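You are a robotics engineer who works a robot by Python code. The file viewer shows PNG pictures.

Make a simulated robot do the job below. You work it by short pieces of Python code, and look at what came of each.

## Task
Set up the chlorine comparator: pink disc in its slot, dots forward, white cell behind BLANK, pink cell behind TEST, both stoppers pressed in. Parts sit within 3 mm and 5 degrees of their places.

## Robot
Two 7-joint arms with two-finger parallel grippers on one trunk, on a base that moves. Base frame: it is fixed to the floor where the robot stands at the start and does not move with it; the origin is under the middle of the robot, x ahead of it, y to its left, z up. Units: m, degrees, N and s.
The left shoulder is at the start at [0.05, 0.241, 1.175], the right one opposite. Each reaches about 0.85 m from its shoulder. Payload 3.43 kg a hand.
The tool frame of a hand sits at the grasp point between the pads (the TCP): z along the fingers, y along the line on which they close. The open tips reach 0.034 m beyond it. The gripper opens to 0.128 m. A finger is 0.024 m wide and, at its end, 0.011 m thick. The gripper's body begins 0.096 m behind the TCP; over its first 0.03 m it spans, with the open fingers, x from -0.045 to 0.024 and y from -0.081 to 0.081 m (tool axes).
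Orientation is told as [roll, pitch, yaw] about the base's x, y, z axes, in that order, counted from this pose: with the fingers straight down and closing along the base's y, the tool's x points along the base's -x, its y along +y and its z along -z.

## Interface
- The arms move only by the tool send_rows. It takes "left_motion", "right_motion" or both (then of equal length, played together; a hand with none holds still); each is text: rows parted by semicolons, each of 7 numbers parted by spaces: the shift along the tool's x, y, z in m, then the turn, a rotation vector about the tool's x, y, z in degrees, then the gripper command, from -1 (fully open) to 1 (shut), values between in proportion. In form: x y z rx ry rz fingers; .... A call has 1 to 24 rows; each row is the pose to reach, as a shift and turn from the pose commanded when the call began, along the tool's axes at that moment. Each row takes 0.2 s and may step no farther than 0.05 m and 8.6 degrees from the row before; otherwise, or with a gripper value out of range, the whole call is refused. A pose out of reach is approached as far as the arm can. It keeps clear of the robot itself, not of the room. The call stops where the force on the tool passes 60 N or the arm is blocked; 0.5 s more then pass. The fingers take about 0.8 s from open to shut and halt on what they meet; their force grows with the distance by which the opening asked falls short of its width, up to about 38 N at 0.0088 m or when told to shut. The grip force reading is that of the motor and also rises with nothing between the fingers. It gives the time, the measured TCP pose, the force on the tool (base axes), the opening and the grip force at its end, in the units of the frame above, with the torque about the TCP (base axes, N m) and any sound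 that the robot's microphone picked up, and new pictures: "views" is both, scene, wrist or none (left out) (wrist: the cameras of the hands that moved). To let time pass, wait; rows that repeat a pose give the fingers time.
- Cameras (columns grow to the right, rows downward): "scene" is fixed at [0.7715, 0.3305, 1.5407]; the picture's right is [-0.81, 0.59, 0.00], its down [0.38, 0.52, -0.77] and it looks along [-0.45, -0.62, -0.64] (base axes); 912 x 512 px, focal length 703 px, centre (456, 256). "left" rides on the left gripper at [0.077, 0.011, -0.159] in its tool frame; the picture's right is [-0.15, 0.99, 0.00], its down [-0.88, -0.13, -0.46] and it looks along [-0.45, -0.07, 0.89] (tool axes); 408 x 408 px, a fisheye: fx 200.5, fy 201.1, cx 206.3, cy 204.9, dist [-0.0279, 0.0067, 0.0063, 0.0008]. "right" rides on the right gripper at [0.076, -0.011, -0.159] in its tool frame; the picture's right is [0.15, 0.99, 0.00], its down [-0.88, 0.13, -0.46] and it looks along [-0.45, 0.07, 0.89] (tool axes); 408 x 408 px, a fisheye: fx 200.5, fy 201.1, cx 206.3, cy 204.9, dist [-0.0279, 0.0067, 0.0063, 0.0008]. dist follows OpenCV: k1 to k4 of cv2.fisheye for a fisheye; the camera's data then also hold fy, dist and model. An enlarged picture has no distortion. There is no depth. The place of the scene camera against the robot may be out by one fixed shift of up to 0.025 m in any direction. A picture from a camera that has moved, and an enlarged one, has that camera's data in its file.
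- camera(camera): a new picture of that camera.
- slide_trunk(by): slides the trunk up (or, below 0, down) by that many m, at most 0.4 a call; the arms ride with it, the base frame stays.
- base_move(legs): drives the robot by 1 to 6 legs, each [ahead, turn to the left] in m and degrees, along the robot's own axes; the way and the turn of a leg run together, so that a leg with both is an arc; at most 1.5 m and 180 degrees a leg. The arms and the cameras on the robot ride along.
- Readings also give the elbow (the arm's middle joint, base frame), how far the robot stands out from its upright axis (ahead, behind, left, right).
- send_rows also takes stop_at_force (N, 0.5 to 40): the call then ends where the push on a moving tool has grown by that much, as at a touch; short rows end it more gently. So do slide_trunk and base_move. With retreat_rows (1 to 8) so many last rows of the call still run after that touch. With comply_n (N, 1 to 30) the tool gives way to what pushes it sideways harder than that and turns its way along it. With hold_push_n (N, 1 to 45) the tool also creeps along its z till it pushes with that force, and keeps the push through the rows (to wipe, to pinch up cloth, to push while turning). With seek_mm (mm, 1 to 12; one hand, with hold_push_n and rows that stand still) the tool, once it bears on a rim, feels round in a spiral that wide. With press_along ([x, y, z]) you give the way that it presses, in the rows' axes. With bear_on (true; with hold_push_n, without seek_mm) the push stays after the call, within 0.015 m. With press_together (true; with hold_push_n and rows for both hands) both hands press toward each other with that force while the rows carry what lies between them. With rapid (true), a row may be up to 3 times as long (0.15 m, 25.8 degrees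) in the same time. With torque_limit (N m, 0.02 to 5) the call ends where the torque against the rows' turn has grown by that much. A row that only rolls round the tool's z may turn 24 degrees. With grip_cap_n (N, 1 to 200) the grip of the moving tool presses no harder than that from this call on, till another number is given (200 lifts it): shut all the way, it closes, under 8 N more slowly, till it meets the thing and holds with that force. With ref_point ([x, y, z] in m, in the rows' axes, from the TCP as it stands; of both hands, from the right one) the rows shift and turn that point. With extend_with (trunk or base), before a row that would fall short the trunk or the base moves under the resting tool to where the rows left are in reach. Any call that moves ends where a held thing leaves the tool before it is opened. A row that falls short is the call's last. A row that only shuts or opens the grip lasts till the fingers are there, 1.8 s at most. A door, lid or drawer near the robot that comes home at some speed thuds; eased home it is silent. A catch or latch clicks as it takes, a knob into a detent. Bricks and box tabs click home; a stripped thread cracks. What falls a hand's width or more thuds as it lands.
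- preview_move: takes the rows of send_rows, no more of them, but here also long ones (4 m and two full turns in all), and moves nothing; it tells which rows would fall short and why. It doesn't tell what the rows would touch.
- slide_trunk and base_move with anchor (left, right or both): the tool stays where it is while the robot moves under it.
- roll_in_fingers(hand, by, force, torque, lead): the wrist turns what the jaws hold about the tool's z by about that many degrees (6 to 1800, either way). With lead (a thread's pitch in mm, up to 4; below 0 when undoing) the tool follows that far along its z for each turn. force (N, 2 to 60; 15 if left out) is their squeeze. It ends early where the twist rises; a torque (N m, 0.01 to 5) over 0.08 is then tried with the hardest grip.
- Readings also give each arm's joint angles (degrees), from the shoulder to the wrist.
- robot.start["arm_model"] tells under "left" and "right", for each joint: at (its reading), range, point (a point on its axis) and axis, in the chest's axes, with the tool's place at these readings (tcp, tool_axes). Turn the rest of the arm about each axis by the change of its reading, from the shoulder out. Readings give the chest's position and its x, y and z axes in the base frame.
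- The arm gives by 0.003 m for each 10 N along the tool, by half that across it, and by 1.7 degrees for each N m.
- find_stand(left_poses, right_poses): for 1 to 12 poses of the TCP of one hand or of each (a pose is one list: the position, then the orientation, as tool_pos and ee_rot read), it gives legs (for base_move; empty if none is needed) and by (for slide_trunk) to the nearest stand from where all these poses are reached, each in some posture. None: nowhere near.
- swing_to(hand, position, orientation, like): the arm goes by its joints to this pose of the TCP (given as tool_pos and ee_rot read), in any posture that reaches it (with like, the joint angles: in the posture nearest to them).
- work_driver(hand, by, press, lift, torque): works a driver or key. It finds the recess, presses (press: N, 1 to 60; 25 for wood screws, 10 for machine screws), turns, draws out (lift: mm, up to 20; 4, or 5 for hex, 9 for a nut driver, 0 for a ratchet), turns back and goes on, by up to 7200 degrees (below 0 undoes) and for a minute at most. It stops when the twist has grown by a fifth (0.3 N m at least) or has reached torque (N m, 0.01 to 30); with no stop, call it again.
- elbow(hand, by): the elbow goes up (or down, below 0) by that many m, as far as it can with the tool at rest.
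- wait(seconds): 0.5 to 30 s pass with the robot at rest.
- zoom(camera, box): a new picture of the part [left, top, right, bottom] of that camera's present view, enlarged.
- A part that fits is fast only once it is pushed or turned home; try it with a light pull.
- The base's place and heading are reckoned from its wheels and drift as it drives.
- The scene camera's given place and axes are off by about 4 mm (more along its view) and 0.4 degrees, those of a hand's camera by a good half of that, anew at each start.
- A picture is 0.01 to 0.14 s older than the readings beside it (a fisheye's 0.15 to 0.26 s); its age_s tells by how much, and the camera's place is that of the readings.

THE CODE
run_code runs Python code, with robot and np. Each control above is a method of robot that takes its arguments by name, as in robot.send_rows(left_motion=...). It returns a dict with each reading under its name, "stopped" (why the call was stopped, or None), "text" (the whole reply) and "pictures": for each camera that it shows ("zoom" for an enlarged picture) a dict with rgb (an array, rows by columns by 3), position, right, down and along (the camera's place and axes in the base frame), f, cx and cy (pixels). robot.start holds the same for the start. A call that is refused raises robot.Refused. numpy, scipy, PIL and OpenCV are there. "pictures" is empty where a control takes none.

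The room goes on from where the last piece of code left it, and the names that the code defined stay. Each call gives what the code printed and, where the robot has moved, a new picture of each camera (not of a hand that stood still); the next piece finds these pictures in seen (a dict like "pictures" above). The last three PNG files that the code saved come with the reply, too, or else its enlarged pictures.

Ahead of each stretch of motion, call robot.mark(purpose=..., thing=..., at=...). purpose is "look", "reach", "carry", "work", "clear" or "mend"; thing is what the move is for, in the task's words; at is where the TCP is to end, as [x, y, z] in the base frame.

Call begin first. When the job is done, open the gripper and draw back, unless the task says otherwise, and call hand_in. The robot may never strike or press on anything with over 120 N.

Request:
begin()

```text
The code runs in /workdir/runs/start0.
time_s: 0.0
left_tool_pos: [0.3047, 0.0243, 1.2673]
left_ee_rot: [-0.1, -0.1, 0.1]
left_contact_force: [0.2, -0.4, -0.4]
left_ft_torque: [0.02, 0.03, 0.02]
left_grip_width: 0.1281
left_grasp_force: 0.0
left_joint angles: [129.9, 13.8, -73.9, 87.6, -48.8, 112.6, -91.6]
left_elbow: [0.2803, 0.2957, 1.3735]
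right_tool_pos: [0.3478, -0.3202, 1.0005]
right_ee_rot: [0.0, 0.0, 0.0]
right_contact_force: [0.2, 0.1, -0.3]
right_ft_torque: [-0.03, 0.04, 0.02]
right_grip_width: 0.128
right_grasp_force: 0.0
right_joint angles: [-20.0, 121.7, 20.0, 125.8, 113.2, -70.9, 42.9]
right_elbow: [0.1234, -0.5034, 1.3282]
trunk travel left (down, up): [-0.346, 0.055]
robot x, y, heading: [-0.0002, 0.0005, -0.1]
stands out: [0.395, 0.28, 0.36, 0.576]
chest position: [0.0007, 0.0009, 1.1743]
chest axes: [[1.0, 0.0, 0.0], [0.0, 1.0, 0.0], [0.0, 0.0, 1.0]]
at 0 s; pictures: scene, right, left
```

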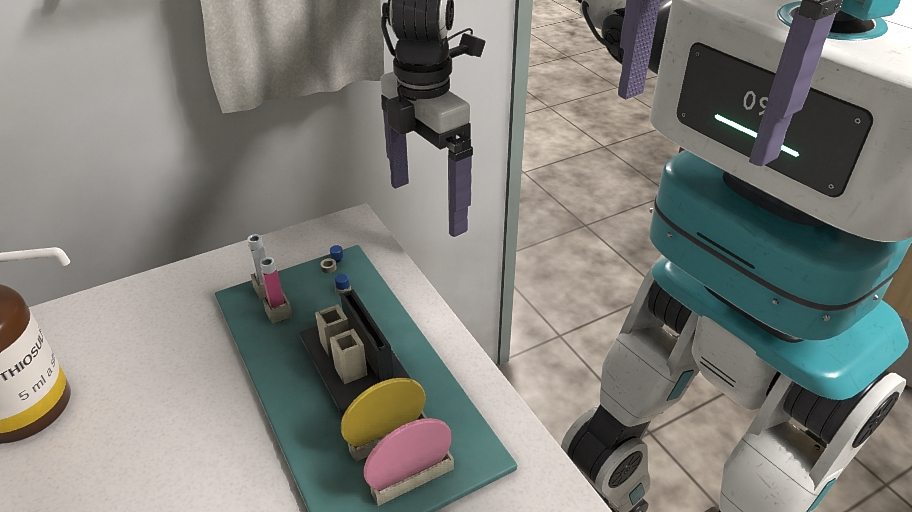

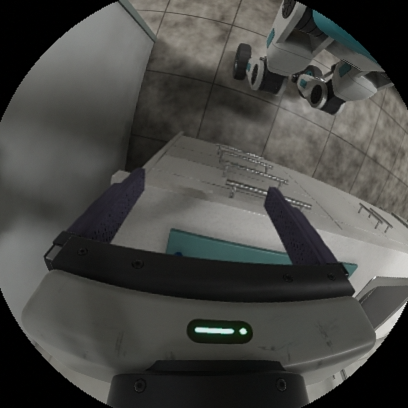

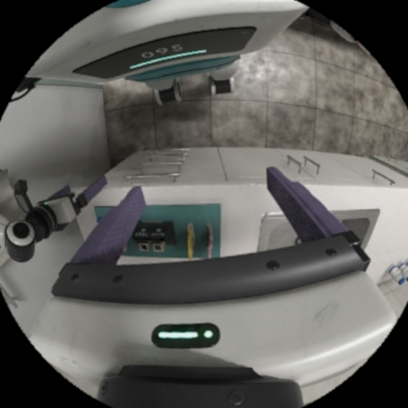

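```python
from PIL import Image
import json
print(robot.start.keys())
for k,v in robot.start['pictures'].items():
    print(k,{a:b for a,b in v.items() if a!='rgb'})
def Z(cam,box,name):
    r=robot.zoom(camera=cam,box=box)
    p=r['pictures']['zoom']
    Image.fromarray(p['rgb']).save(name+'.png')
    return p
z1=Z('scene',[220,215,380,335],'z1')
z2=Z('scene',[280,270,440,420],'z2')
z3=Z('scene',[320,360,480,512],'z3')
print({a:b for a,b in z1.items() if a!='rgb'},z1['rgb'].shape)
print(robot.start['arm_model'])
```

```text
dict_keys(['stopped', 'text', 'time_s', 'left_tool_pos', 'left_ee_rot', 'left_contact_force', 'left_ft_torque', 'left_grip_width', 'left_grasp_force', 'left_joint angles', 'left_elbow', 'right_tool_pos', 'right_ee_rot', 'right_contact_force', 'right_ft_torque', 'right_grip_width', 'right_grasp_force', 'right_joint angles', 'right_elbow', 'trunk travel left (down, up)', 'robot x, y, heading', 'stands out', 'chest position', 'chest axes', 'pictures', 'arm_model'])
scene {'position': array([0.7715, 0.3305, 1.5407]), 'right': array([-0.8075,  0.5899,  0.    ]), 'down': array([ 0.3796,  0.5196, -0.7655]), 'along': array([-0.4515, -0.6181, -0.6435]), 'f': 703.4, 'cx': 456.0, 'cy': 256.0, 'age_s': 0.042}
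right {'position': array([ 0.2711, -0.3316,  1.16  ]), 'right': array([-0.1458,  0.9893, -0.0011]), 'down': array([0.8806, 0.1302, 0.4556]), 'along': array([ 0.4508,  0.0654, -0.8902]), 'f': 200.5, 'cx': 206.3, 'cy': 204.9, 'fy': 201.1, 'dist': array([-0.0279,  0.0067,  0.0063,  0.0008]), 'model': 'fisheye', 'age_s': 0.214}
left {'position': array([0.2268, 0.0366, 1.4275]), 'right': array([ 0.1427,  0.9898, -0.0015]), 'down': array([ 0.8806, -0.1264,  0.4566]), 'along': array([ 0.4517, -0.0664, -0.8897]), 'f': 200.5, 'cx': 206.3, 'cy': 204.9, 'fy': 201.1, 'dist': array([-0.0279,  0.0067,  0.0063,  0.0008]), 'model': 'fisheye', 'age_s': 0.202}
{'position': array([0.7715, 0.3305, 1.5407]), 'right': array([-0.8075,  0.5899,  0.    ]), 'down': array([ 0.3796,  0.5196, -0.7655]), 'along': array([-0.4515, -0.6181, -0.6435]), 'f': 3001.0, 'cx': 1121.6, 'cy': 174.9, 'age_s': 0.042} (512, 912, 3)
{'left': {'at': [129.9, 13.77, -73.85, 87.63, -48.84, 112.57, -91.65], 'range': [[-66.0, 170.0], [-23.0, 147.0], [-147.0, 147.0], [2.0, 144.0], [-164.0, 164.0], [-115.0, 115.0], [-172.0, 172.0]], 'point': [[0.05, 0.1767, 0.0], [0.05, 0.2411, 0.0], [0.1193, 0.2633, 0.0579], [0.2809, 0.2963, 0.2003], [0.2985, 0.2133, 0.2495], [0.3042, 0.0251, 0.3281], [0.3042, 0.025, 0.2731]], 'axis': [[0.0, -1.0, 0.0], [-0.6414, 0.0, 0.7672], [-0.7451, -0.2381, -0.623], [0.6669, -0.2701, -0.6944], [-0.0278, 0.9223, -0.3855], [0.9995, 0.0304, 0.0004], [-0.0005, 0.0018, 1.0]], 'slides': [False, False, False, False, False, False, False], 'tcp': [0.3043, 0.0247, 0.0921], 'tool_axes': [[-1.0, -0.0016, -0.0005], [-0.0016, 1.0, -0.0018], [0.0005, -0.0018, -1.0]]}, 'right': {'at': [-19.99, 121.67, 20.02, 125.79, 113.18, -70.92, 42.9], 'range': [[-66.0, 170.0], [-23.0, 147.0], [-147.0, 147.0], [2.0, 144.0], [-164.0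, 164.0], [-115.0, 115.0], [-172.0, 172.0]], 'point': [[0.05, -0.1768, 0.0], [0.05, -0.2412, 0.0], [0.0667, -0.3203, 0.0459], [0.1253, -0.5014, 0.152], [0.2061, -0.4513, 0.128], [0.3473, -0.32, 0.0613], [0.3473, -0.3201, 0.0063]], 'axis': [[0.0, -1.0, 0.0], [-0.9397, 0.0, 0.3419], [0.1795, -0.8511, 0.4934], [-0.0483, 0.4933, 0.8685], [0.692, 0.6436, -0.3271], [0.6811, -0.7322, 0.0004], [0.0001, -0.0004, -1.0]], 'slides': [False, False, False, False, False, False, False], 'tcp': [0.3473, -0.3201, -0.1747], 'tool_axes': [[-1.0, -0.0006, -0.0001], [-0.0006, 1.0, -0.0004], [0.0001, -0.0004, -1.0]]}}
at 0 s; pictures: z1.png, z2.png, z3.png
```

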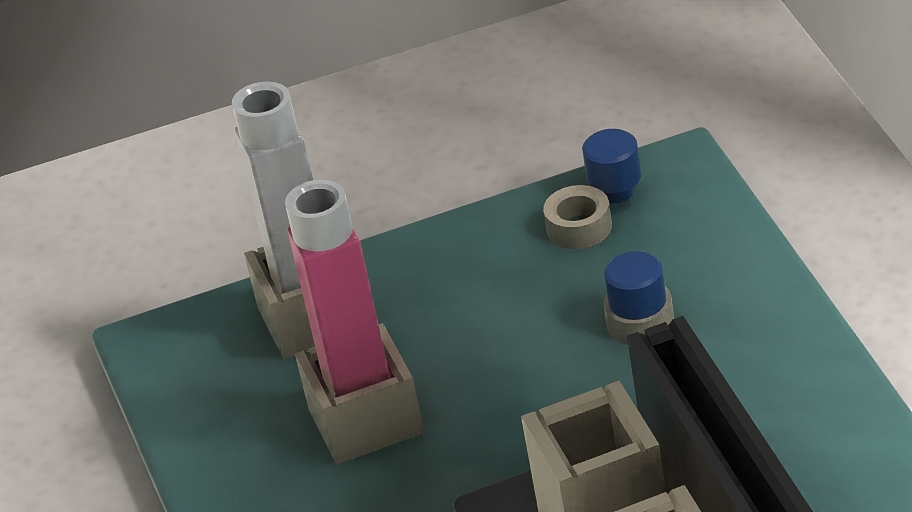

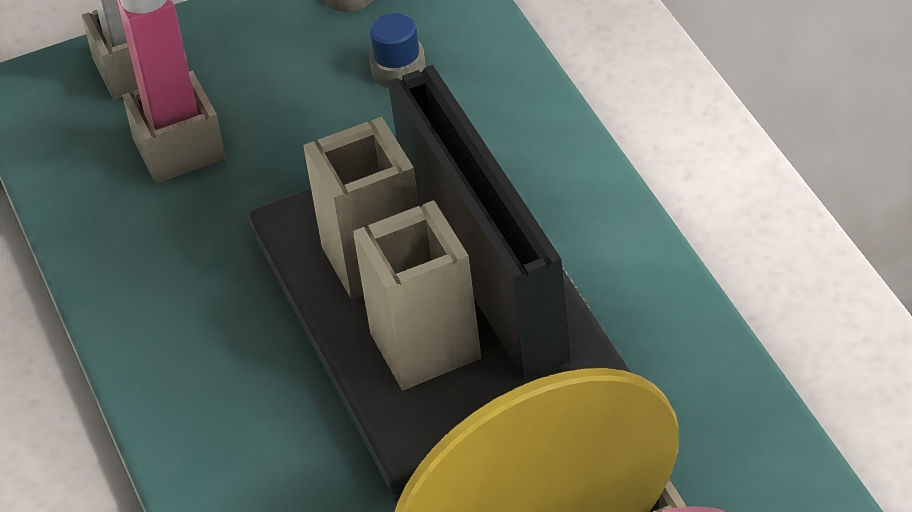

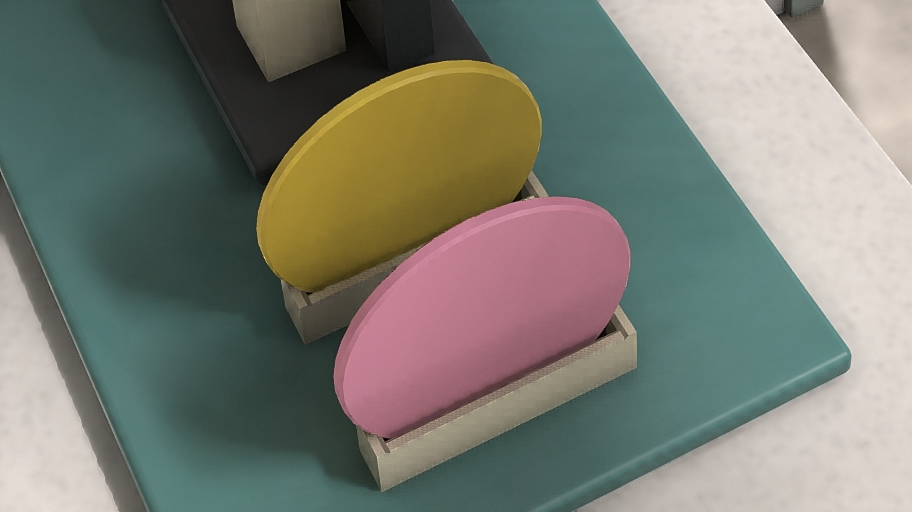

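```python
l1=Z('left',[120,200,230,270],'l1')
l2=Z('left',[125,210,185,260],'l2')
r1=Z('right',[150,200,280,280],'r1')
print({a:b for a,b in l1.items() if a!='rgb'},l1['rgb'].shape)
```

```text
{'position': array([0.2268, 0.0366, 1.4275]), 'right': array([ 0.1427,  0.9898, -0.0015]), 'down': array([ 0.8806, -0.1264,  0.4566]), 'along': array([ 0.4517, -0.0664, -0.8897]), 'f': 673.9, 'cx': 324.5, 'cy': 90.6, 'age_s': 0.202} (408, 408, 3)
at 0 s; pictures: l1.png, l2.png, r1.png
```

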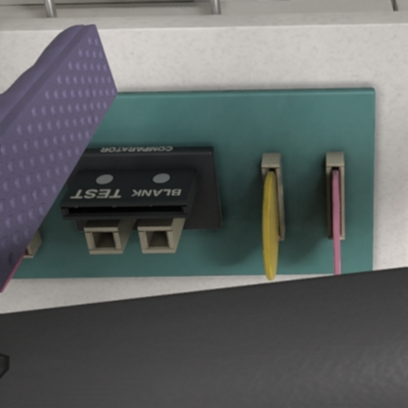

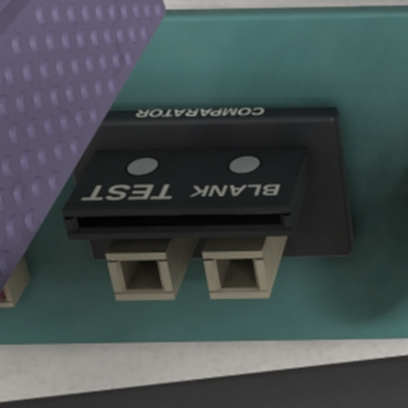

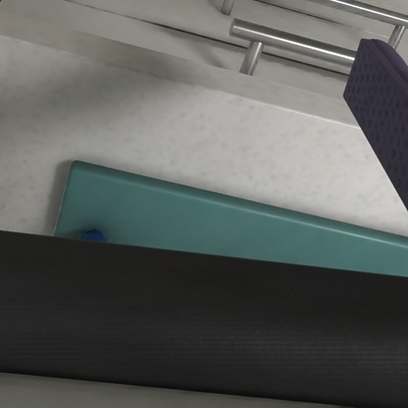

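```python
import cv2
from scipy.spatial.transform import Rotation as Rot
def ray(p,u,v):
    if p.get('model')=='fisheye':
        K=np.array([[p['f'],0,p['cx']],[0,p['fy'],p['cy']],[0,0,1.]])
        q=cv2.fisheye.undistortPoints(np.array([[[u,v]]],float),K,np.array(p['dist'],float))[0,0]
        x,y=q
    else:
        x=(u-p['cx'])/p['f'];y=(v-p['cy'])/p['f']
    d=np.array(p['right'])*x+np.array(p['down'])*y+np.array(p['along'])
    return np.array(p['position'],float),d/np.linalg.norm(d)
def proj(p,X):
    d=np.array(X,float)-p['position']
    c=np.array([d@p['right'],d@p['down'],d@p['along']])
    if p.get('model')=='fisheye':
        K=np.array([[p['f'],0,p['cx']],[0,p['fy'],p['cy']],[0,0,1.]])
        return cv2.fisheye.distortPoints(np.array([[[c[0]/c[2],c[1]/c[2]]]]),K,np.array(p['dist'],float))[0,0]
    return np.array([p['cx']+p['f']*c[0]/c[2],p['cy']+p['f']*c[1]/c[2]])
def tri(*rays):
    A=np.zeros((3,3));b=np.zeros(3)
    for o,d in rays:
        M=np.eye(3)-np.outer(d,d);A+=M;b+=M@o
    X=np.linalg.solve(A,b)
    return X,[float(np.linalg.norm(np.cross(X-o,d))) for o,d in rays]
def atz(p,u,v,z):
    o,d=ray(p,u,v);return o+d*(z-o[2])/d[2]
np.set_printoptions(precision=4,suppress=True)
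print('mat near-left',tri(ray(z3,849,353),ray(l1,374,91)))
print('mat near-right',tri(ray(z1,703,128),ray(r1,74,163)))
def up(p,name,s=2.5):
    im=Image.fromarray(p['rgb']);im.resize((int(im.width*s),int(im.height*s)),Image.LANCZOS).save(name+'.png')
l3=Z('left',[180,215,225,265],'l3');up(l3,'l3')
l4=Z('left',[130,222,175,257],'l4');up(l4,'l4')
l5=Z('left',[85,195,145,270],'l5');up(l5,'l5')
```

```text
mat near-left (array([0.4852, 0.0405, 0.9302]), [0.0004652628598399837, 0.00046526285984000603])
mat near-right (array([ 0.4358, -0.358 ,  0.9262]), [0.000732930496677336, 0.0007329304966773421])
at 0 s; pictures: l3.png, l4.png, l5.png
```

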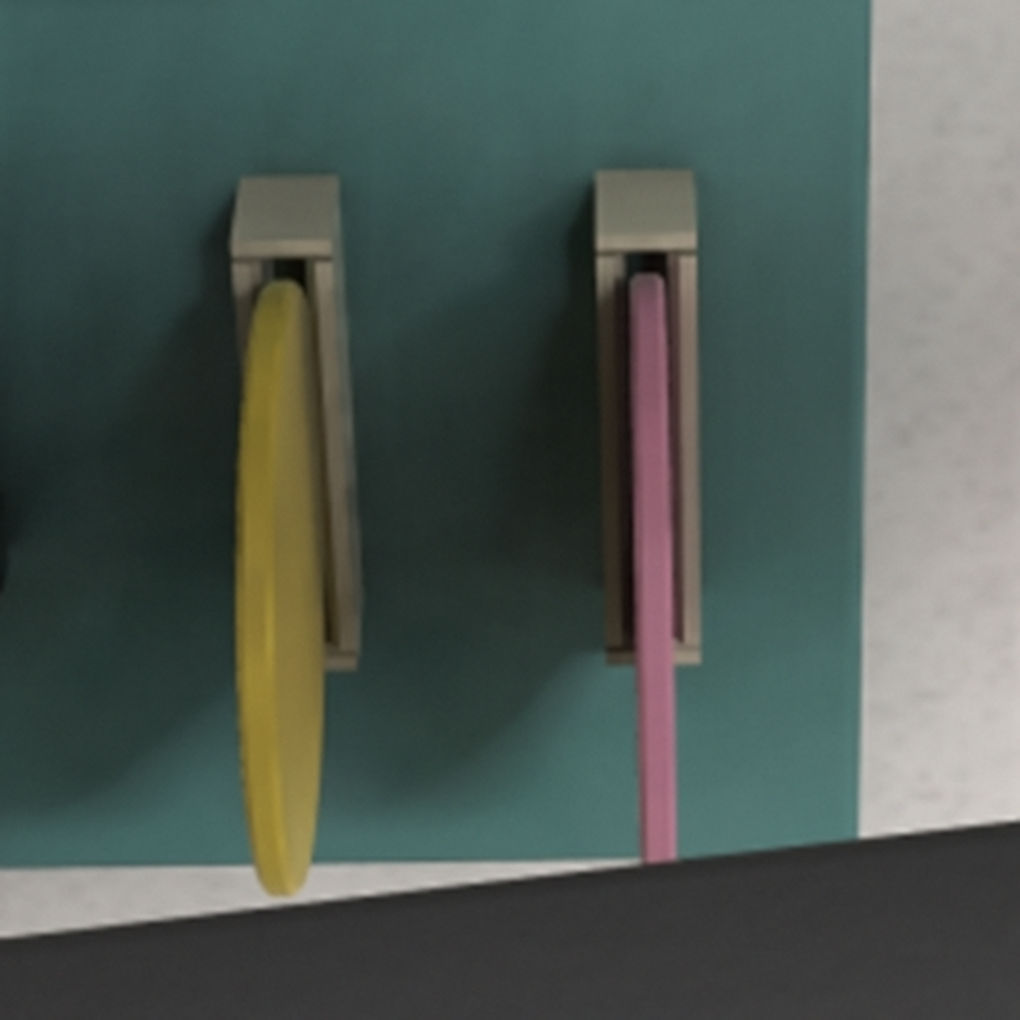

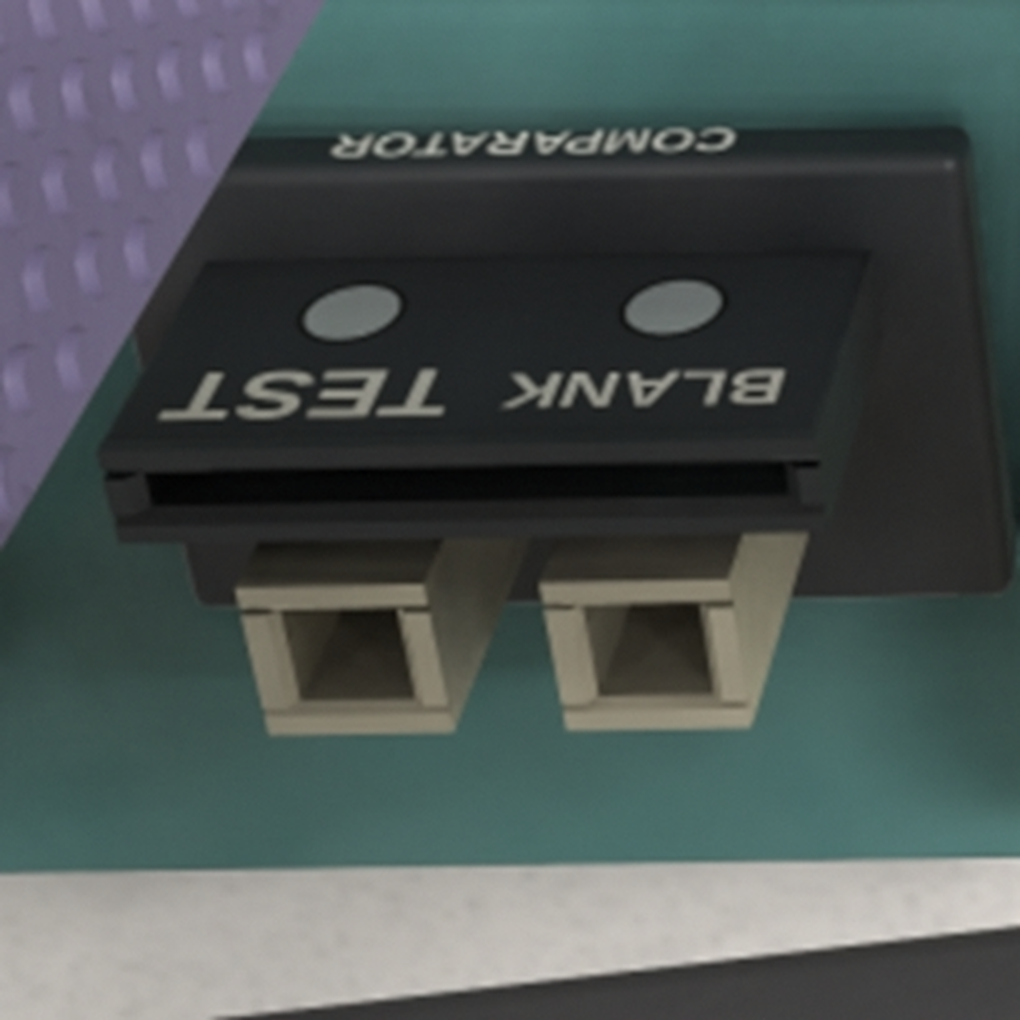

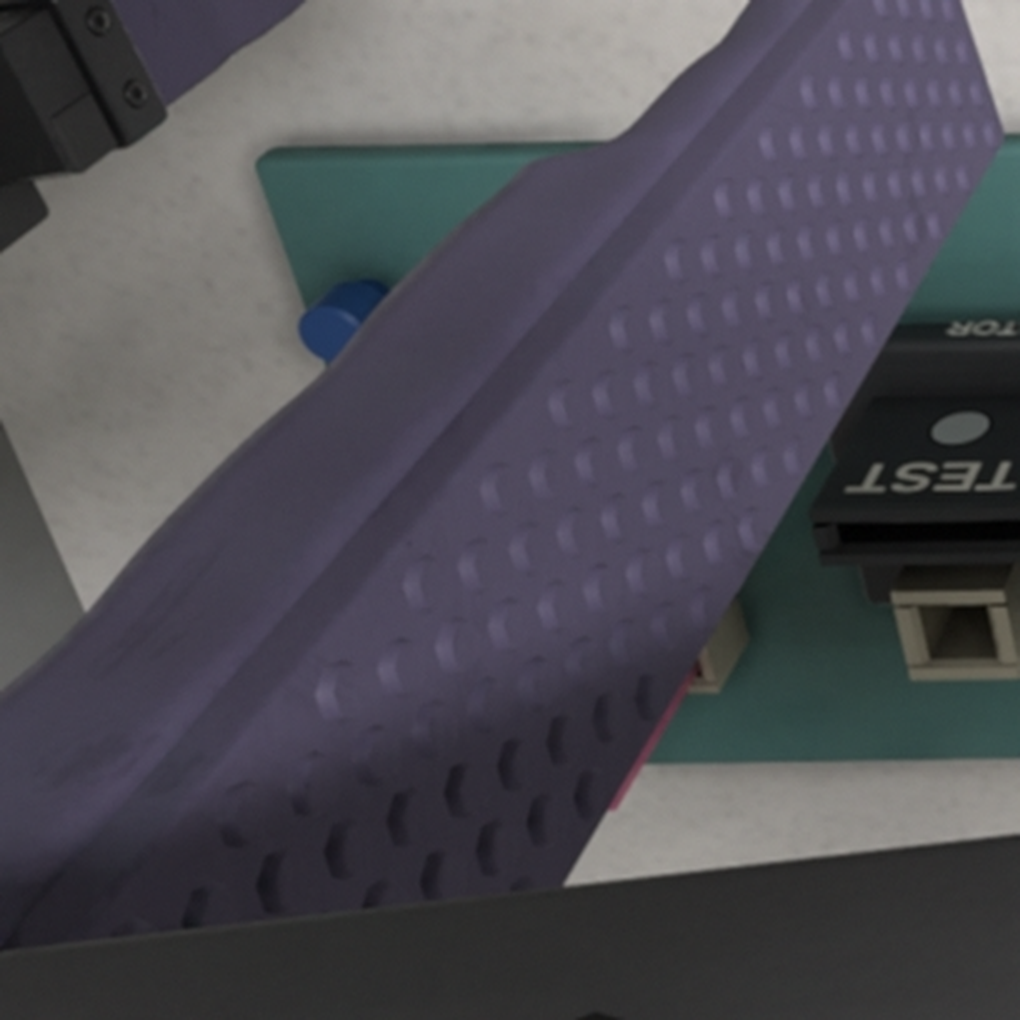

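```python
z4=Z('scene',[300,285,400,385],'z4')
z5=Z('scene',[370,140,490,245],'z5')
z6=Z('scene',[600,50,820,180],'z6')
for nm,p,T in (('right',z5,robot.start['right_tool_pos']),('left',z6,robot.start['left_tool_pos'])):
    for sy in (-1,1):
        for sx in (-1,1):
            for yy in (0.064,0.075):
                X=np.array(T)+[sx*.012,sy*yy,-.034]
                print(nm,sx,sy*yy,proj(p,X))
```

```text
right -1 -0.064 [345.3896 234.8707]
right -1 -0.075 [325.0492 217.7692]
right 1 -0.064 [276.1511 262.6123]
right 1 -0.075 [256.0602 245.1383]
right -1 0.064 [603.97  452.277]
right -1 0.075 [628.2624 472.7012]
right 1 0.064 [531.8167 484.9756]
right 1 0.075 [555.8595 505.8867]
left -1 -0.064 [180.6492 213.1886]
left -1 -0.075 [145.3902 195.0759]
left 1 -0.064 [108.1338 242.8663]
left 1 -0.075 [ 73.0485 224.1305]
left -1 0.064 [653.4697 456.0781]
left -1 0.075 [700.3715 480.1717]
left 1 0.064 [579.8442 494.7636]
left 1 0.075 [626.76   519.8169]
at 0 s; pictures: z4.png, z5.png, z6.png
```

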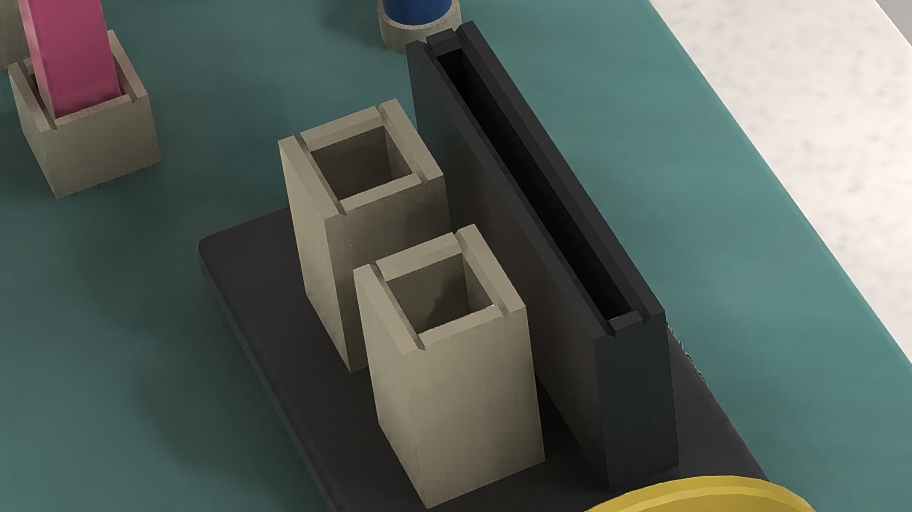

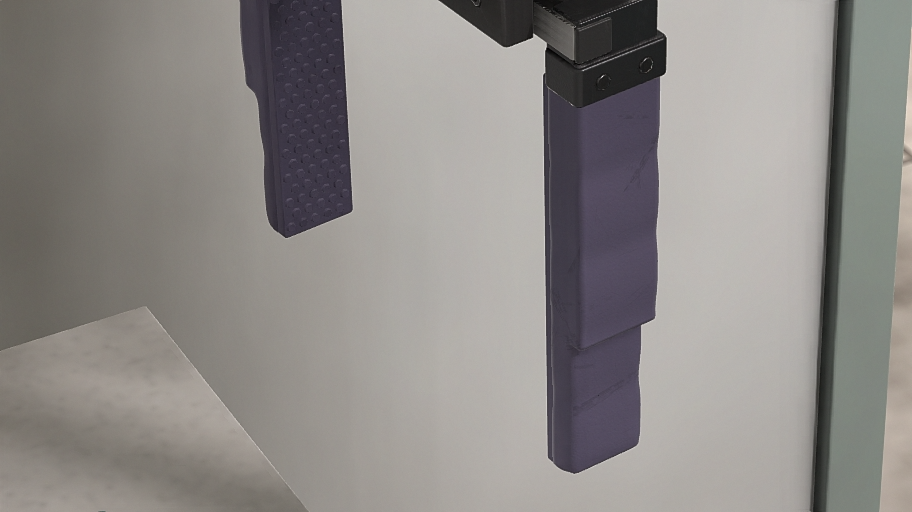

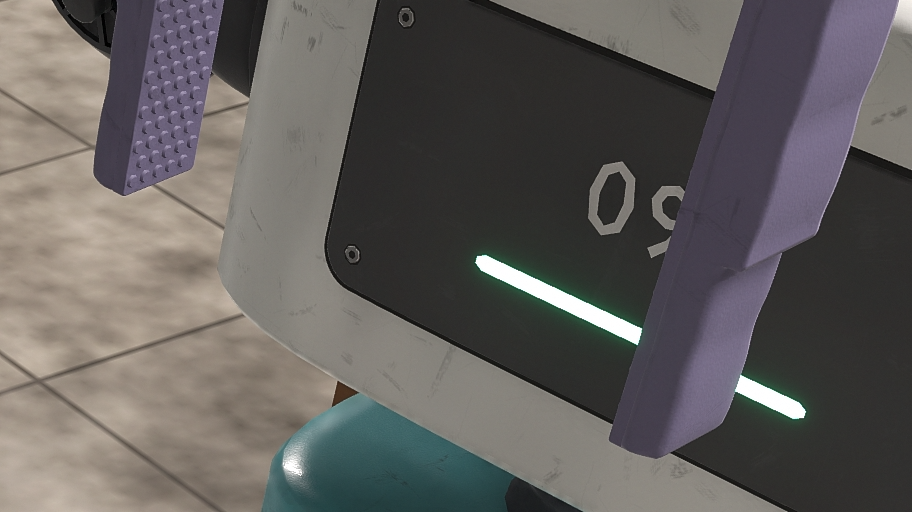

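```python
from scipy.optimize import least_squares
OBS=[]  # (name, cam, pic, u, v, sigma_px)
KNOWN={}
def ob(name,cam,p,u,v,s=1.0,sig=None):
    # s: display scale
    uu=(u+0.5)/s-0.5 if s!=1 else u; vv=(v+0.5)/s-0.5 if s!=1 else v
    OBS.append((name,cam,{k:p[k] for k in p if k!='rgb'},uu,vv,sig or (2.0 if cam=='scene' else 1.2)))
TR=np.array(robot.start['right_tool_pos']);TL=np.array(robot.start['left_tool_pos'])
for i,(u,v,dx,dy) in enumerate([(286,238,.0118,-.064),(353,210,-.0118,-.064),(549,459,.0118,.064),(573,475,.0118,.075),(640,444,-.0118,.075)]):
    KNOWN['rf%d'%i]=TR+[dx,dy,-.034];ob('rf%d'%i,'scene',z5,u,v,sig=3)
for i,(u,v,dx,dy) in enumerate([(125,196,.0118,-.064),(193,168,-.0118,-.064),(609,441,.0118,.064),(655,461,.0118,.075),(724,425,-.0118,.075)]):
    KNOWN['lf%d'%i]=TL+[dx,dy,-.034];ob('lf%d'%i,'scene',z6,u,v,sig=4)
for n,a,b in [('T00',(396,99),(236,588)),('T01',(444,176),(424,584)),('T11',(325,219),(455,732)),('T10',(278,141),(268,736)),
              ('B00',(474,224),(540,583)),('B01',(526,307),(728,578)),('B11',(403,354),(752,727)),('B10',(353,268),(566,730)),
              ('S00',(472,21),(100,450)),('S01',(665,311),(817,440)),('S11',(594,338),(826,530)),('S10',(406,43),(120,542))]:
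    ob(n,'scene',z4,*a);ob(n,'left',l4,*b,s=2.5)
for n,a,b in [('P01',(637,332),(697,238)),('P11',(378,457),(700,663)),('P01b',(636,366),(694,170))]:
    ob(n,'scene',z3,*a);ob(n,'left',l3,*b,s=2.5)
ob('M01','scene',z3,849,353,sig=4);ob('M01','left',l1,374,91,sig=2)
ob('M00','scene',z1,703,128,sig=4);ob('M00','right',r1,74,163,sig=2);ob('M00','left',l5,262,160,s=2.5,sig=3)
CI={'scene':0,'left':1,'right':2}
CP=np.zeros(18)
def corr(p,cam,CPv=None):
    c=(CP if CPv is None else CPv)[6*CI[cam]:6*CI[cam]+6]
    A=np.array([p['right'],p['down'],p['along']]).T
    U,_,Vt=np.linalg.svd(A);A=U@Vt
    q=dict(p)
    q['position']=np.array(p['position'])+A@c[:3]
    B=A@Rot.from_rotvec(c[3:]).as_matrix()
    q['right'],q['down'],q['along']=B.T
    return q
def BA(verbose=True):
    global CP,PTS
    from collections import Counter
    cnt=Counter(o[0] for o in OBS)
    names=[n for n in cnt if n not in KNOWN and cnt[n]>=2]
    X0=[tri(*[ray(corr(o[2],o[1]),o[3],o[4]) for o in OBS if o[0]==n])[0] for n in names]
    pri=np.array([.012]*3+[np.radians(.4)]*3+([.002]*3+[np.radians(.25)]*3)*2)
    use=[o for o in OBS if o[0] in KNOWN or o[0] in names]
    def res(x):
        P=dict(zip(names,x[18:].reshape(-1,3)));P.update(KNOWN)
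        r=[x[:18]/pri]
        for n,cam,p,u,v,s in use:
            r.append((proj(corr(p,cam,x[:18]),P[n])-[u,v])/s)
        for grp in LEVEL:
            zs=np.array([P[n][2] for n in grp if n in P]);r.append((zs-zs.mean())/.0003)
        return np.concatenate(r)
    s=least_squares(res,np.concatenate([CP,np.ravel(X0)]),x_scale=1e-3,loss='soft_l1')
    CP=s.x[:18];PTS=dict(zip(names,s.x[18:].reshape(-1,3)))
    cov=np.linalg.inv(s.jac.T@s.jac);sd=np.sqrt(np.diag(cov))
    for c in CI: print(c,CP[6*CI[c]:6*CI[c]+3],np.degrees(CP[6*CI[c]+3:6*CI[c]+6]))
    rr=res(s.x)[18:18+2*len(use)].reshape(-1,2)
    print('rms',np.sqrt((rr**2).mean()),[(o[0],o[1],r.round(1)) for o,r in zip(use,rr) if abs(r).max()>2])
    if verbose:
        for i,n in enumerate(names): print(n,PTS[n],sd[18+3*i:21+3*i])
LEVEL=[['T00','T01','T11','T10','B00','B01','B11','B10'],['S00','S01','S11','S10'],['P01','P11'],['M01','M00','P01b']]
BA()
```

```text
scene [-0.0049  0.0104  0.0034] [0.1771 0.0565 0.4658]
left [-0.0006 -0.0004  0.0071] [ 0.1042 -0.014   0.1297]
right [-0.0003  0.0004 -0.0001] [-0.0326 -0.0231 -0.0028]
rms 0.34779613301677015 []
T00 [ 0.5468 -0.2091  0.9832] [0.0012 0.0018 0.0018]
T01 [ 0.5502 -0.1821  0.9832] [0.0012 0.0017 0.0018]
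T11 [ 0.577  -0.1854  0.9833] [0.0012 0.0018 0.0018]
T10 [ 0.5738 -0.2128  0.9832] [0.0012 0.0018 0.0018]
B00 [ 0.5523 -0.1655  0.9832] [0.0012 0.0017 0.0018]
B01 [ 0.5556 -0.1385  0.9832] [0.0013 0.0016 0.0018]
B11 [ 0.5825 -0.1419  0.9833] [0.0013 0.0017 0.0018]
B10 [ 0.5791 -0.1692  0.9833] [0.0013 0.0017 0.0018]
S00 [ 0.5206 -0.2209  0.9832] [0.0011 0.0018 0.0018]
S01 [ 0.5334 -0.1201  0.9833] [0.0013 0.0015 0.0018]
S11 [ 0.549  -0.1226  0.9832] [0.0013 0.0016 0.0018]
S10 [ 0.5363 -0.2232  0.9833] [0.0011 0.0018 0.0018]
P01 [0.5448 0.0061 0.9391] [0.0016 0.0014 0.002 ]
P11 [ 0.6256 -0.0043  0.939 ] [0.0018 0.0016 0.002 ]
P01b [0.5445 0.0058 0.9206] [0.0017 0.0014 0.0019]
M01 [0.4905 0.0392 0.9205] [0.0021 0.0016 0.0019]
M00 [ 0.4401 -0.3585  0.9205] [0.0014 0.002  0.0019]
at 0 s; pictures: none, as the robot has not moved
```

```python
def crop(p,box,name,s=3):
    im=Image.fromarray(p['rgb']).crop(box);im.resize((int(im.width*s),int(im.height*s)),Image.LANCZOS).save(name+'.png')
    q={k:p[k] for k in p if k!='rgb'}
    q['f']=p['f']*s;q['cx']=(p['cx']-box[0]+.5)*s-.5;q['cy']=(p['cy']-box[1]+.5)*s-.5
    q['rgb']=np.array(Image.open(name+'.png'))
    return q
z7=Z('scene',[200,230,340,326],'z7');z8=Z('scene',[260,230,412,315],'z8');z9=Z('scene',[330,412,490,508],'z9')
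c7=crop(z7,(300,0,640,512),'c7',2.5);c8=crop(z8,(320,60,620,420),'c8',3);c9=crop(z9,(180,0,730,512),'c9',2)
```

```text
at 0 s; pictures: c7.png, c8.png, c9.png
```

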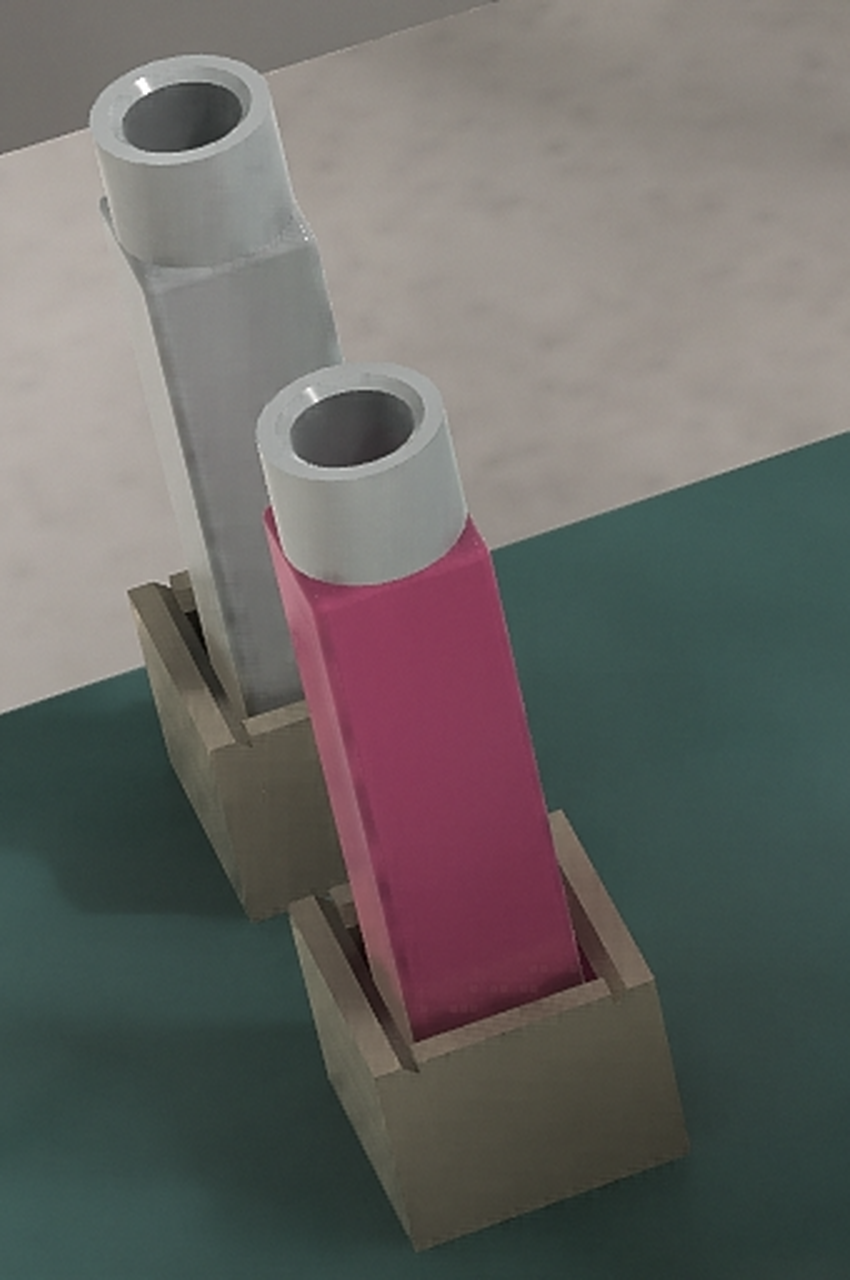

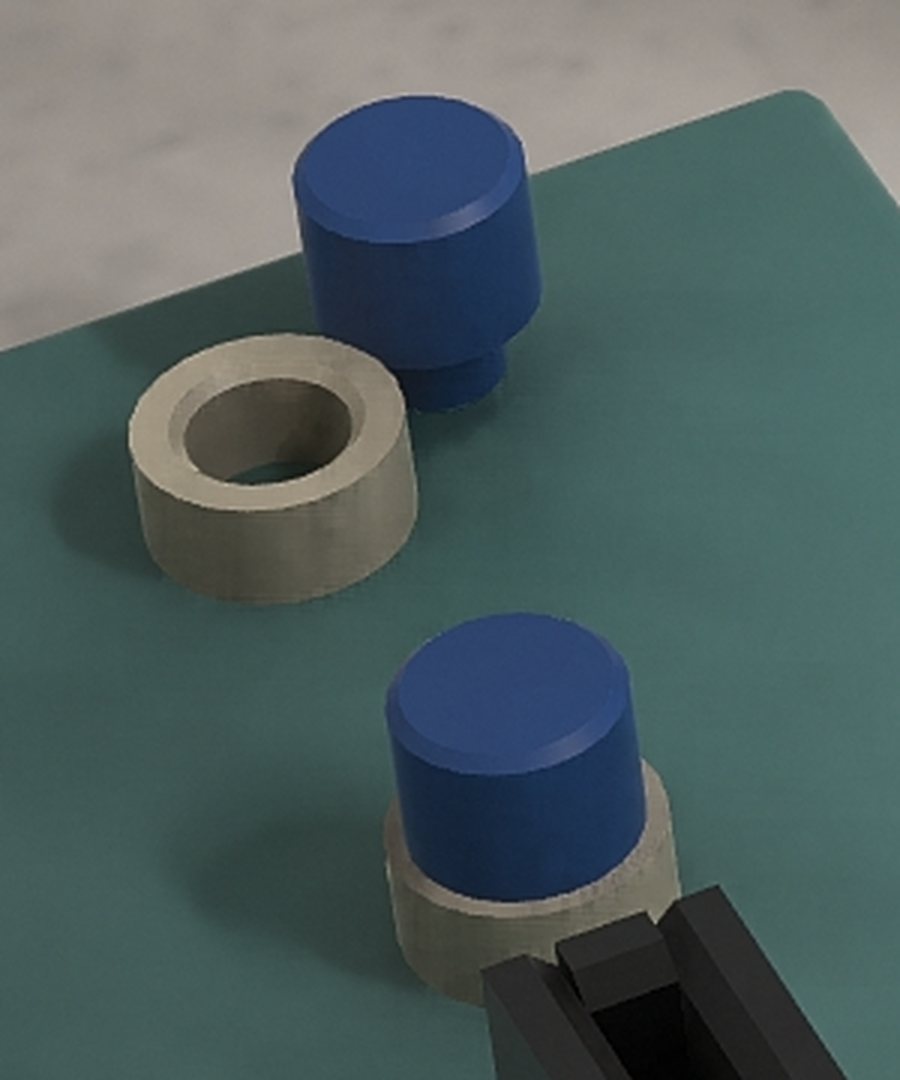

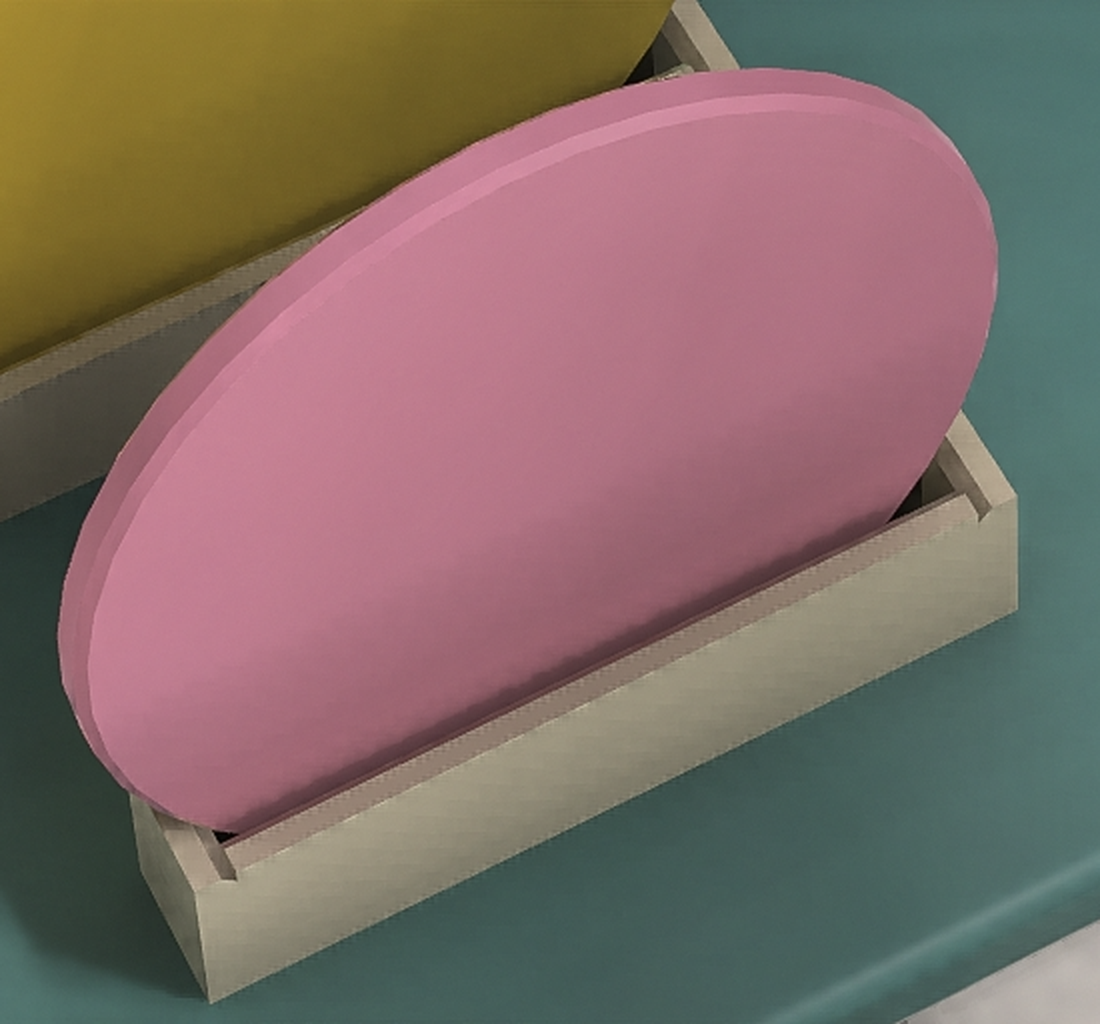

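```python
ZM=0.9205
def S(p): return corr(p,'scene')
def above(p,u,v,xy):
    o,d=ray(p,u,v);t=((np.array(xy[:2])-o[:2])@d[:2])/(d[:2]@d[:2]);X=o+t*d;return X
C7,C8,C9=S(c7),S(c8),S(c9)
a=atz(C7,417,1251,ZM);b=atz(C7,690,1152,ZM);print('pink holder bottom',a,b,np.linalg.norm(a-b),np.degrees(np.arctan2(*(a-b)[1::-1])))
h=above(C7,379,1076,a);print(h,above(C7,655,980,b));zh=h[2]
cs=np.array([atz(C7,*q,zh) for q in [(379,1076),(655,980),(564,810),(290,903)]]);print(cs);cp=cs.mean(0);print('centre',cp)
t=above(C7,351,421,cp);print('top',t, 'dia',np.linalg.norm(atz(C7,257,436,t[2])-atz(C7,445,407,t[2])),'bore',np.linalg.norm(atz(C7,290,438,t[2])-atz(C7,413,416,t[2])))
a2=atz(C7,252,921,ZM);print('white holder corner',a2, a2-a)
cw=cp+a2-a;print(cw,above(C7,180,109,cw))
print('cell width at holder',atz(C7,413,1040,zh-.002),atz(C7,585,980,zh-.002))
# stoppers
rt=[(129,437),(405,405)]
print('ring bottom front',atz(C8,290,601,ZM),'plug front',atz(C8,445,409,ZM))
for z in (.930,.932,.934):print(z,atz(C8,267,421,z),atz(C8,279,508,z),np.linalg.norm(atz(C8,*rt[0],z)-atz(C8,*rt[1],z)))
for z in (.945,.948,.951):print(z,atz(C8,408,162,z),atz(C8,508,686,z),np.linalg.norm(atz(C8,293,182,z)-atz(C8,525,158,z)))
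print(tri(ray(C8,408,162),ray(corr(l5,'left'),333/2.5,334/2.5)))
# disc
pts=[(88,670),(100,560),(160,440),(280,320),(450,187),(620,118),(780,93),(900,110),(975,185),(997,270),(980,370),(930,470),(110,762),(200,823)]
yaw=np.radians(-7.2);U=np.array([np.cos(yaw),np.sin(yaw),0]);V=np.array([-np.sin(yaw),np.cos(yaw),0])
L3=corr(l3,'left')
for q in [(595,240),(697,238),(607,663),(700,663)]: X=atz(L3,q[0]/2.5-.3,q[1]/2.5-.3,.939);print(X,X@U,X@V)
for q,z in [((629,290),.95),((665,290),.95),((635,560),.998),((672,560),.998),((640,800),1.01),((677,800),1.01)]: X=atz(L3,q[0]/2.5-.3,q[1]/2.5-.3,z);print(q,X,X@U,X@V)
```

```text
pink holder bottom [ 0.6017 -0.2891  0.9205] [ 0.576  -0.2858  0.9205] 0.025935891639931482 -7.332726643147376
[ 0.6013 -0.289   0.9426] [ 0.5758 -0.2857  0.9423]
[[ 0.6013 -0.289   0.9426]
 [ 0.5759 -0.2855  0.9426]
 [ 0.5724 -0.3112  0.9426]
 [ 0.5981 -0.3148  0.9426]]
centre [ 0.5869 -0.3001  0.9426]
top [ 0.5869 -0.3001  1.0047] dia 0.016013376648420438 bore 0.01049231277835872
white holder corner [ 0.5953 -0.3389  0.9205] [-0.0064 -0.0498  0.    ]
[ 0.5805 -0.3499  0.9426] [ 0.5806 -0.35    1.0047]
cell width at holder [ 0.5962 -0.2936  0.9406] [ 0.5803 -0.2914  0.9406]
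ring bottom front [ 0.5007 -0.3298  0.9205] plug front [ 0.481  -0.3421  0.9205]
0.93 [ 0.4967 -0.3383  0.93  ] [ 0.5007 -0.3291  0.93  ] 0.020037197321362565
0.932 [ 0.4976 -0.336   0.932 ] [ 0.5016 -0.3269  0.932 ] 0.01997046242415984
0.934 [ 0.4986 -0.3338  0.934 ] [ 0.5025 -0.3247  0.934 ] 0.019903727526957217
0.945 [ 0.4813 -0.3413  0.945 ] [ 0.504  -0.2862  0.945 ] 0.016829785934482457
0.948 [ 0.4829 -0.3378  0.948 ] [ 0.5054 -0.2831  0.948 ] 0.01674355323940939
0.951 [ 0.4844 -0.3344  0.951 ] [ 0.5068 -0.2799  0.951 ] 0.016657320544336475
(array([ 0.4796, -0.3452,  0.9415]), [5.8056752391818676e-05, 5.8056752392079725e-05])
[ 0.5431 -0.0093  0.939 ] 0.5400029636112856 0.05888689926005936
[0.545 0.006 0.939] 0.5399408849094229 0.07425568264681469
[ 0.6232 -0.019   0.939 ] 0.6206918579471804 0.05930668452664613
[ 0.6254 -0.0042  0.939 ] 0.6209777364318857 0.07421408360701488
(629, 290) [ 0.5454 -0.0045  0.95  ] 0.5416918266789269 0.06388274919023523
(665, 290) [0.5462 0.0008 0.95  ] 0.5417946822856881 0.06922040212564629
(635, 560) [ 0.5577 -0.0059  0.998 ] 0.5540736080718582 0.0640832718216314
(672, 560) [ 0.5585 -0.0008  0.998 ] 0.5541720283888847 0.06920836148499165
(640, 800) [ 0.5899 -0.0098  1.01  ] 0.5864544564742189 0.06420308298409243
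(677, 800) [ 0.5906 -0.0047  1.01  ] 0.5865533035510755 0.0693674651562742
at 0 s; pictures: none, as the robot has not moved
```

```python
def onplane(p,u,v,n,c):
    o,d=ray(p,u,v);return o+d*(c-o@n)/(d@n)
Q=np.array([onplane(C9,*q,V,0.0686) for q in pts]);Q2=np.c_[Q@U,Q[:,2]]
f=least_squares(lambda x:np.hypot(Q2[:,0]-x[0],Q2[:,1]-x[1])-x[2],[.58,.965,.045]);print(f.x,f.fun)
DISC=U*f.x[0]+V*.0667+[0,0,f.x[1]];print(DISC)
SL=np.mean([PTS[k] for k in ('S00','S01','S10','S11')],0);WT=np.mean([PTS[k] for k in ('T00','T01','T10','T11')],0);WB=np.mean([PTS[k] for k in ('B00','B01','B10','B11')],0)
print(SL,WT,WB,[ (x@U,x@V) for x in (SL,WT,WB)])
Z4=S(z4)
print('base top',above(Z4,428,508,PTS['B11']),above(Z4,544,461,PTS['B01']),above(Z4,678,467,PTS['S01']))
for q in [(310,151),(384,125),(413,174),(339,200),(437,55),(463,48),(607,320),(634,311)]:
    X=atz(Z4,*q,.981);print(q,X@U,X@V)
print(robot.find_stand(left_poses=[[*DISC[:2],1.02,0,0,-7.2],[*DISC[:2],1.13,0,0,-7.2],[*SL[:2],1.13,0,0,-97.2],[*SL[:2],1.03,0,0,-97.2]],
  right_poses=[[*cw[:2],1.01,0,0,-7.2],[*cw[:2],1.12,0,0,-7.2],[*WB[:2],1.12,0,0,-7.2],[*WB[:2],1.03,0,0,-7.2],[.48,-.345,.965,0,0,-7.2]]))
```

```text
[0.5827 0.9672 0.0449] [-0.0009 -0.0001  0.0007 -0.0004  0.001   0.0002 -0.0003 -0.0001 -0.0008
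 -0.0005  0.0002  0.0009 -0.0001  0.0001]
[ 0.5864 -0.0069  0.9672]
[ 0.5349 -0.1717  0.9832] [ 0.562  -0.1974  0.9832] [ 0.5674 -0.1538  0.9832] [(np.float64(0.5521532501315013), np.float64(-0.10330081369139636)), (np.float64(0.5822564719012724), np.float64(-0.12536290529310626)), (np.float64(0.5821970628750508), np.float64(-0.08148437114780911))]
base top [ 0.5826 -0.142   0.9354] [ 0.556  -0.1388  0.9349] [ 0.5338 -0.1203  0.9346]
(310, 151) 0.5904181049822308 -0.13497340889773995
(384, 125) 0.5734292312879606 -0.134584074398835
(413, 174) 0.5736534235669505 -0.11736555202022952
(339, 200) 0.5903911877125028 -0.11787993987451685
(437, 55) 0.5547486092466862 -0.14966053005503535
(463, 48) 0.5488060442357127 -0.1489116328187277
(607, 320) 0.5549794823260861 -0.05799311394894107
(634, 311) 0.5490783399638702 -0.05752849659334076
{'stopped': None, 'text': 'legs: [[0.0, -63.4], [0.1677, 0.0], [0.0, 63.4]]\nby: 0.0', 'legs': [[0.0, -63.4], [0.1677, 0.0], [0.0, 63.4]], 'by': 0.0, 'pictures': {}}
at 0 s; pictures: scene
```

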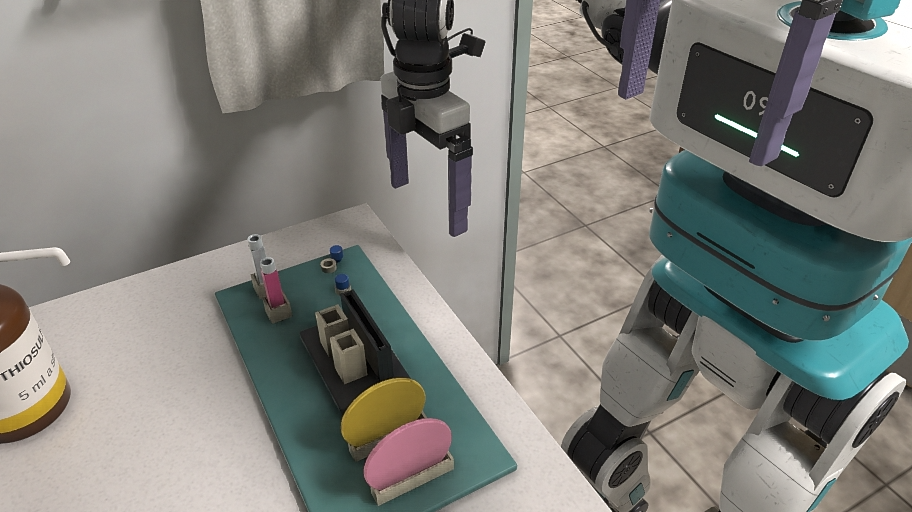

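```python
R0=np.diag([-1.,1,-1])
def RM(rpy): return Rot.from_euler('xyz',rpy,degrees=True).as_matrix()@R0
CMD={'p':np.array(robot.start['right_tool_pos'],float),'R':RM(robot.start['right_ee_rot']),'w':.128}
def g(w): return float(np.clip(1-2*w/.128,-1,1))
def rows_of(poses):
    out=[]
    for p,R,w in poses:
        d=CMD['R'].T@(np.array(p)-CMD['p']);rv=Rot.from_matrix(CMD['R'].T@R).as_rotvec(degrees=True)
        out.append(' '.join('%.5f'%x for x in (*d,*rv,g(w))))
    return '; '.join(out)
Y=-7.2
def P(xy,z,yaw=Y,w=.04): return (np.array([xy[0],xy[1],z]),RM([0,0,yaw]),w)
seq=[P([.42,-.25],1.10),P(DISC,1.08),P(DISC,1.02),P(DISC,1.06),P([.55,-.02],1.12,-30),P(SL,1.12,-97.2),P(SL,1.03,-97.2),P(SL,1.09,-97.2),P(cw,1.07),P(cw,1.01),P(cw,1.11),P(WB,1.11),P(WB,1.03),P([.48,-.345],1.05),P([.48,-.345],.965)]
print(robot.preview_move(right_motion=rows_of(seq))['text'])
r2=Z('right',[115,155,165,205],'r2');up(r2,'r2',2);r3=Z('right',[250,175,300,225],'r3');up(r3,'r3',2)
for p,sy in ((r2,-1),(r3,1)):
    for sx in (-1,1): print(sx,sy,proj(corr(p,'right'),TR+[sx*.0118,sy*.064,-.034])*2)
```

```text
right hand would fall short: row 2, 3, 4, 5, 6, 7, 8, 9, 12, 13, 14 (row 2: joint 1, 2 at its end (1 is at the shoulder); short by 0.187 m and 0.0 degrees; another posture of the arm reaches the last pose; with extend_with the robot looks for a place from which the rows are in reach)
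-1 -1 [544.9656 252.2788]
1 -1 [542.8359 553.615 ]
-1 1 [270.4299 188.0688]
1 1 [182.2679 470.8532]
at 0 s; pictures: scene, r2.png, r3.png
```

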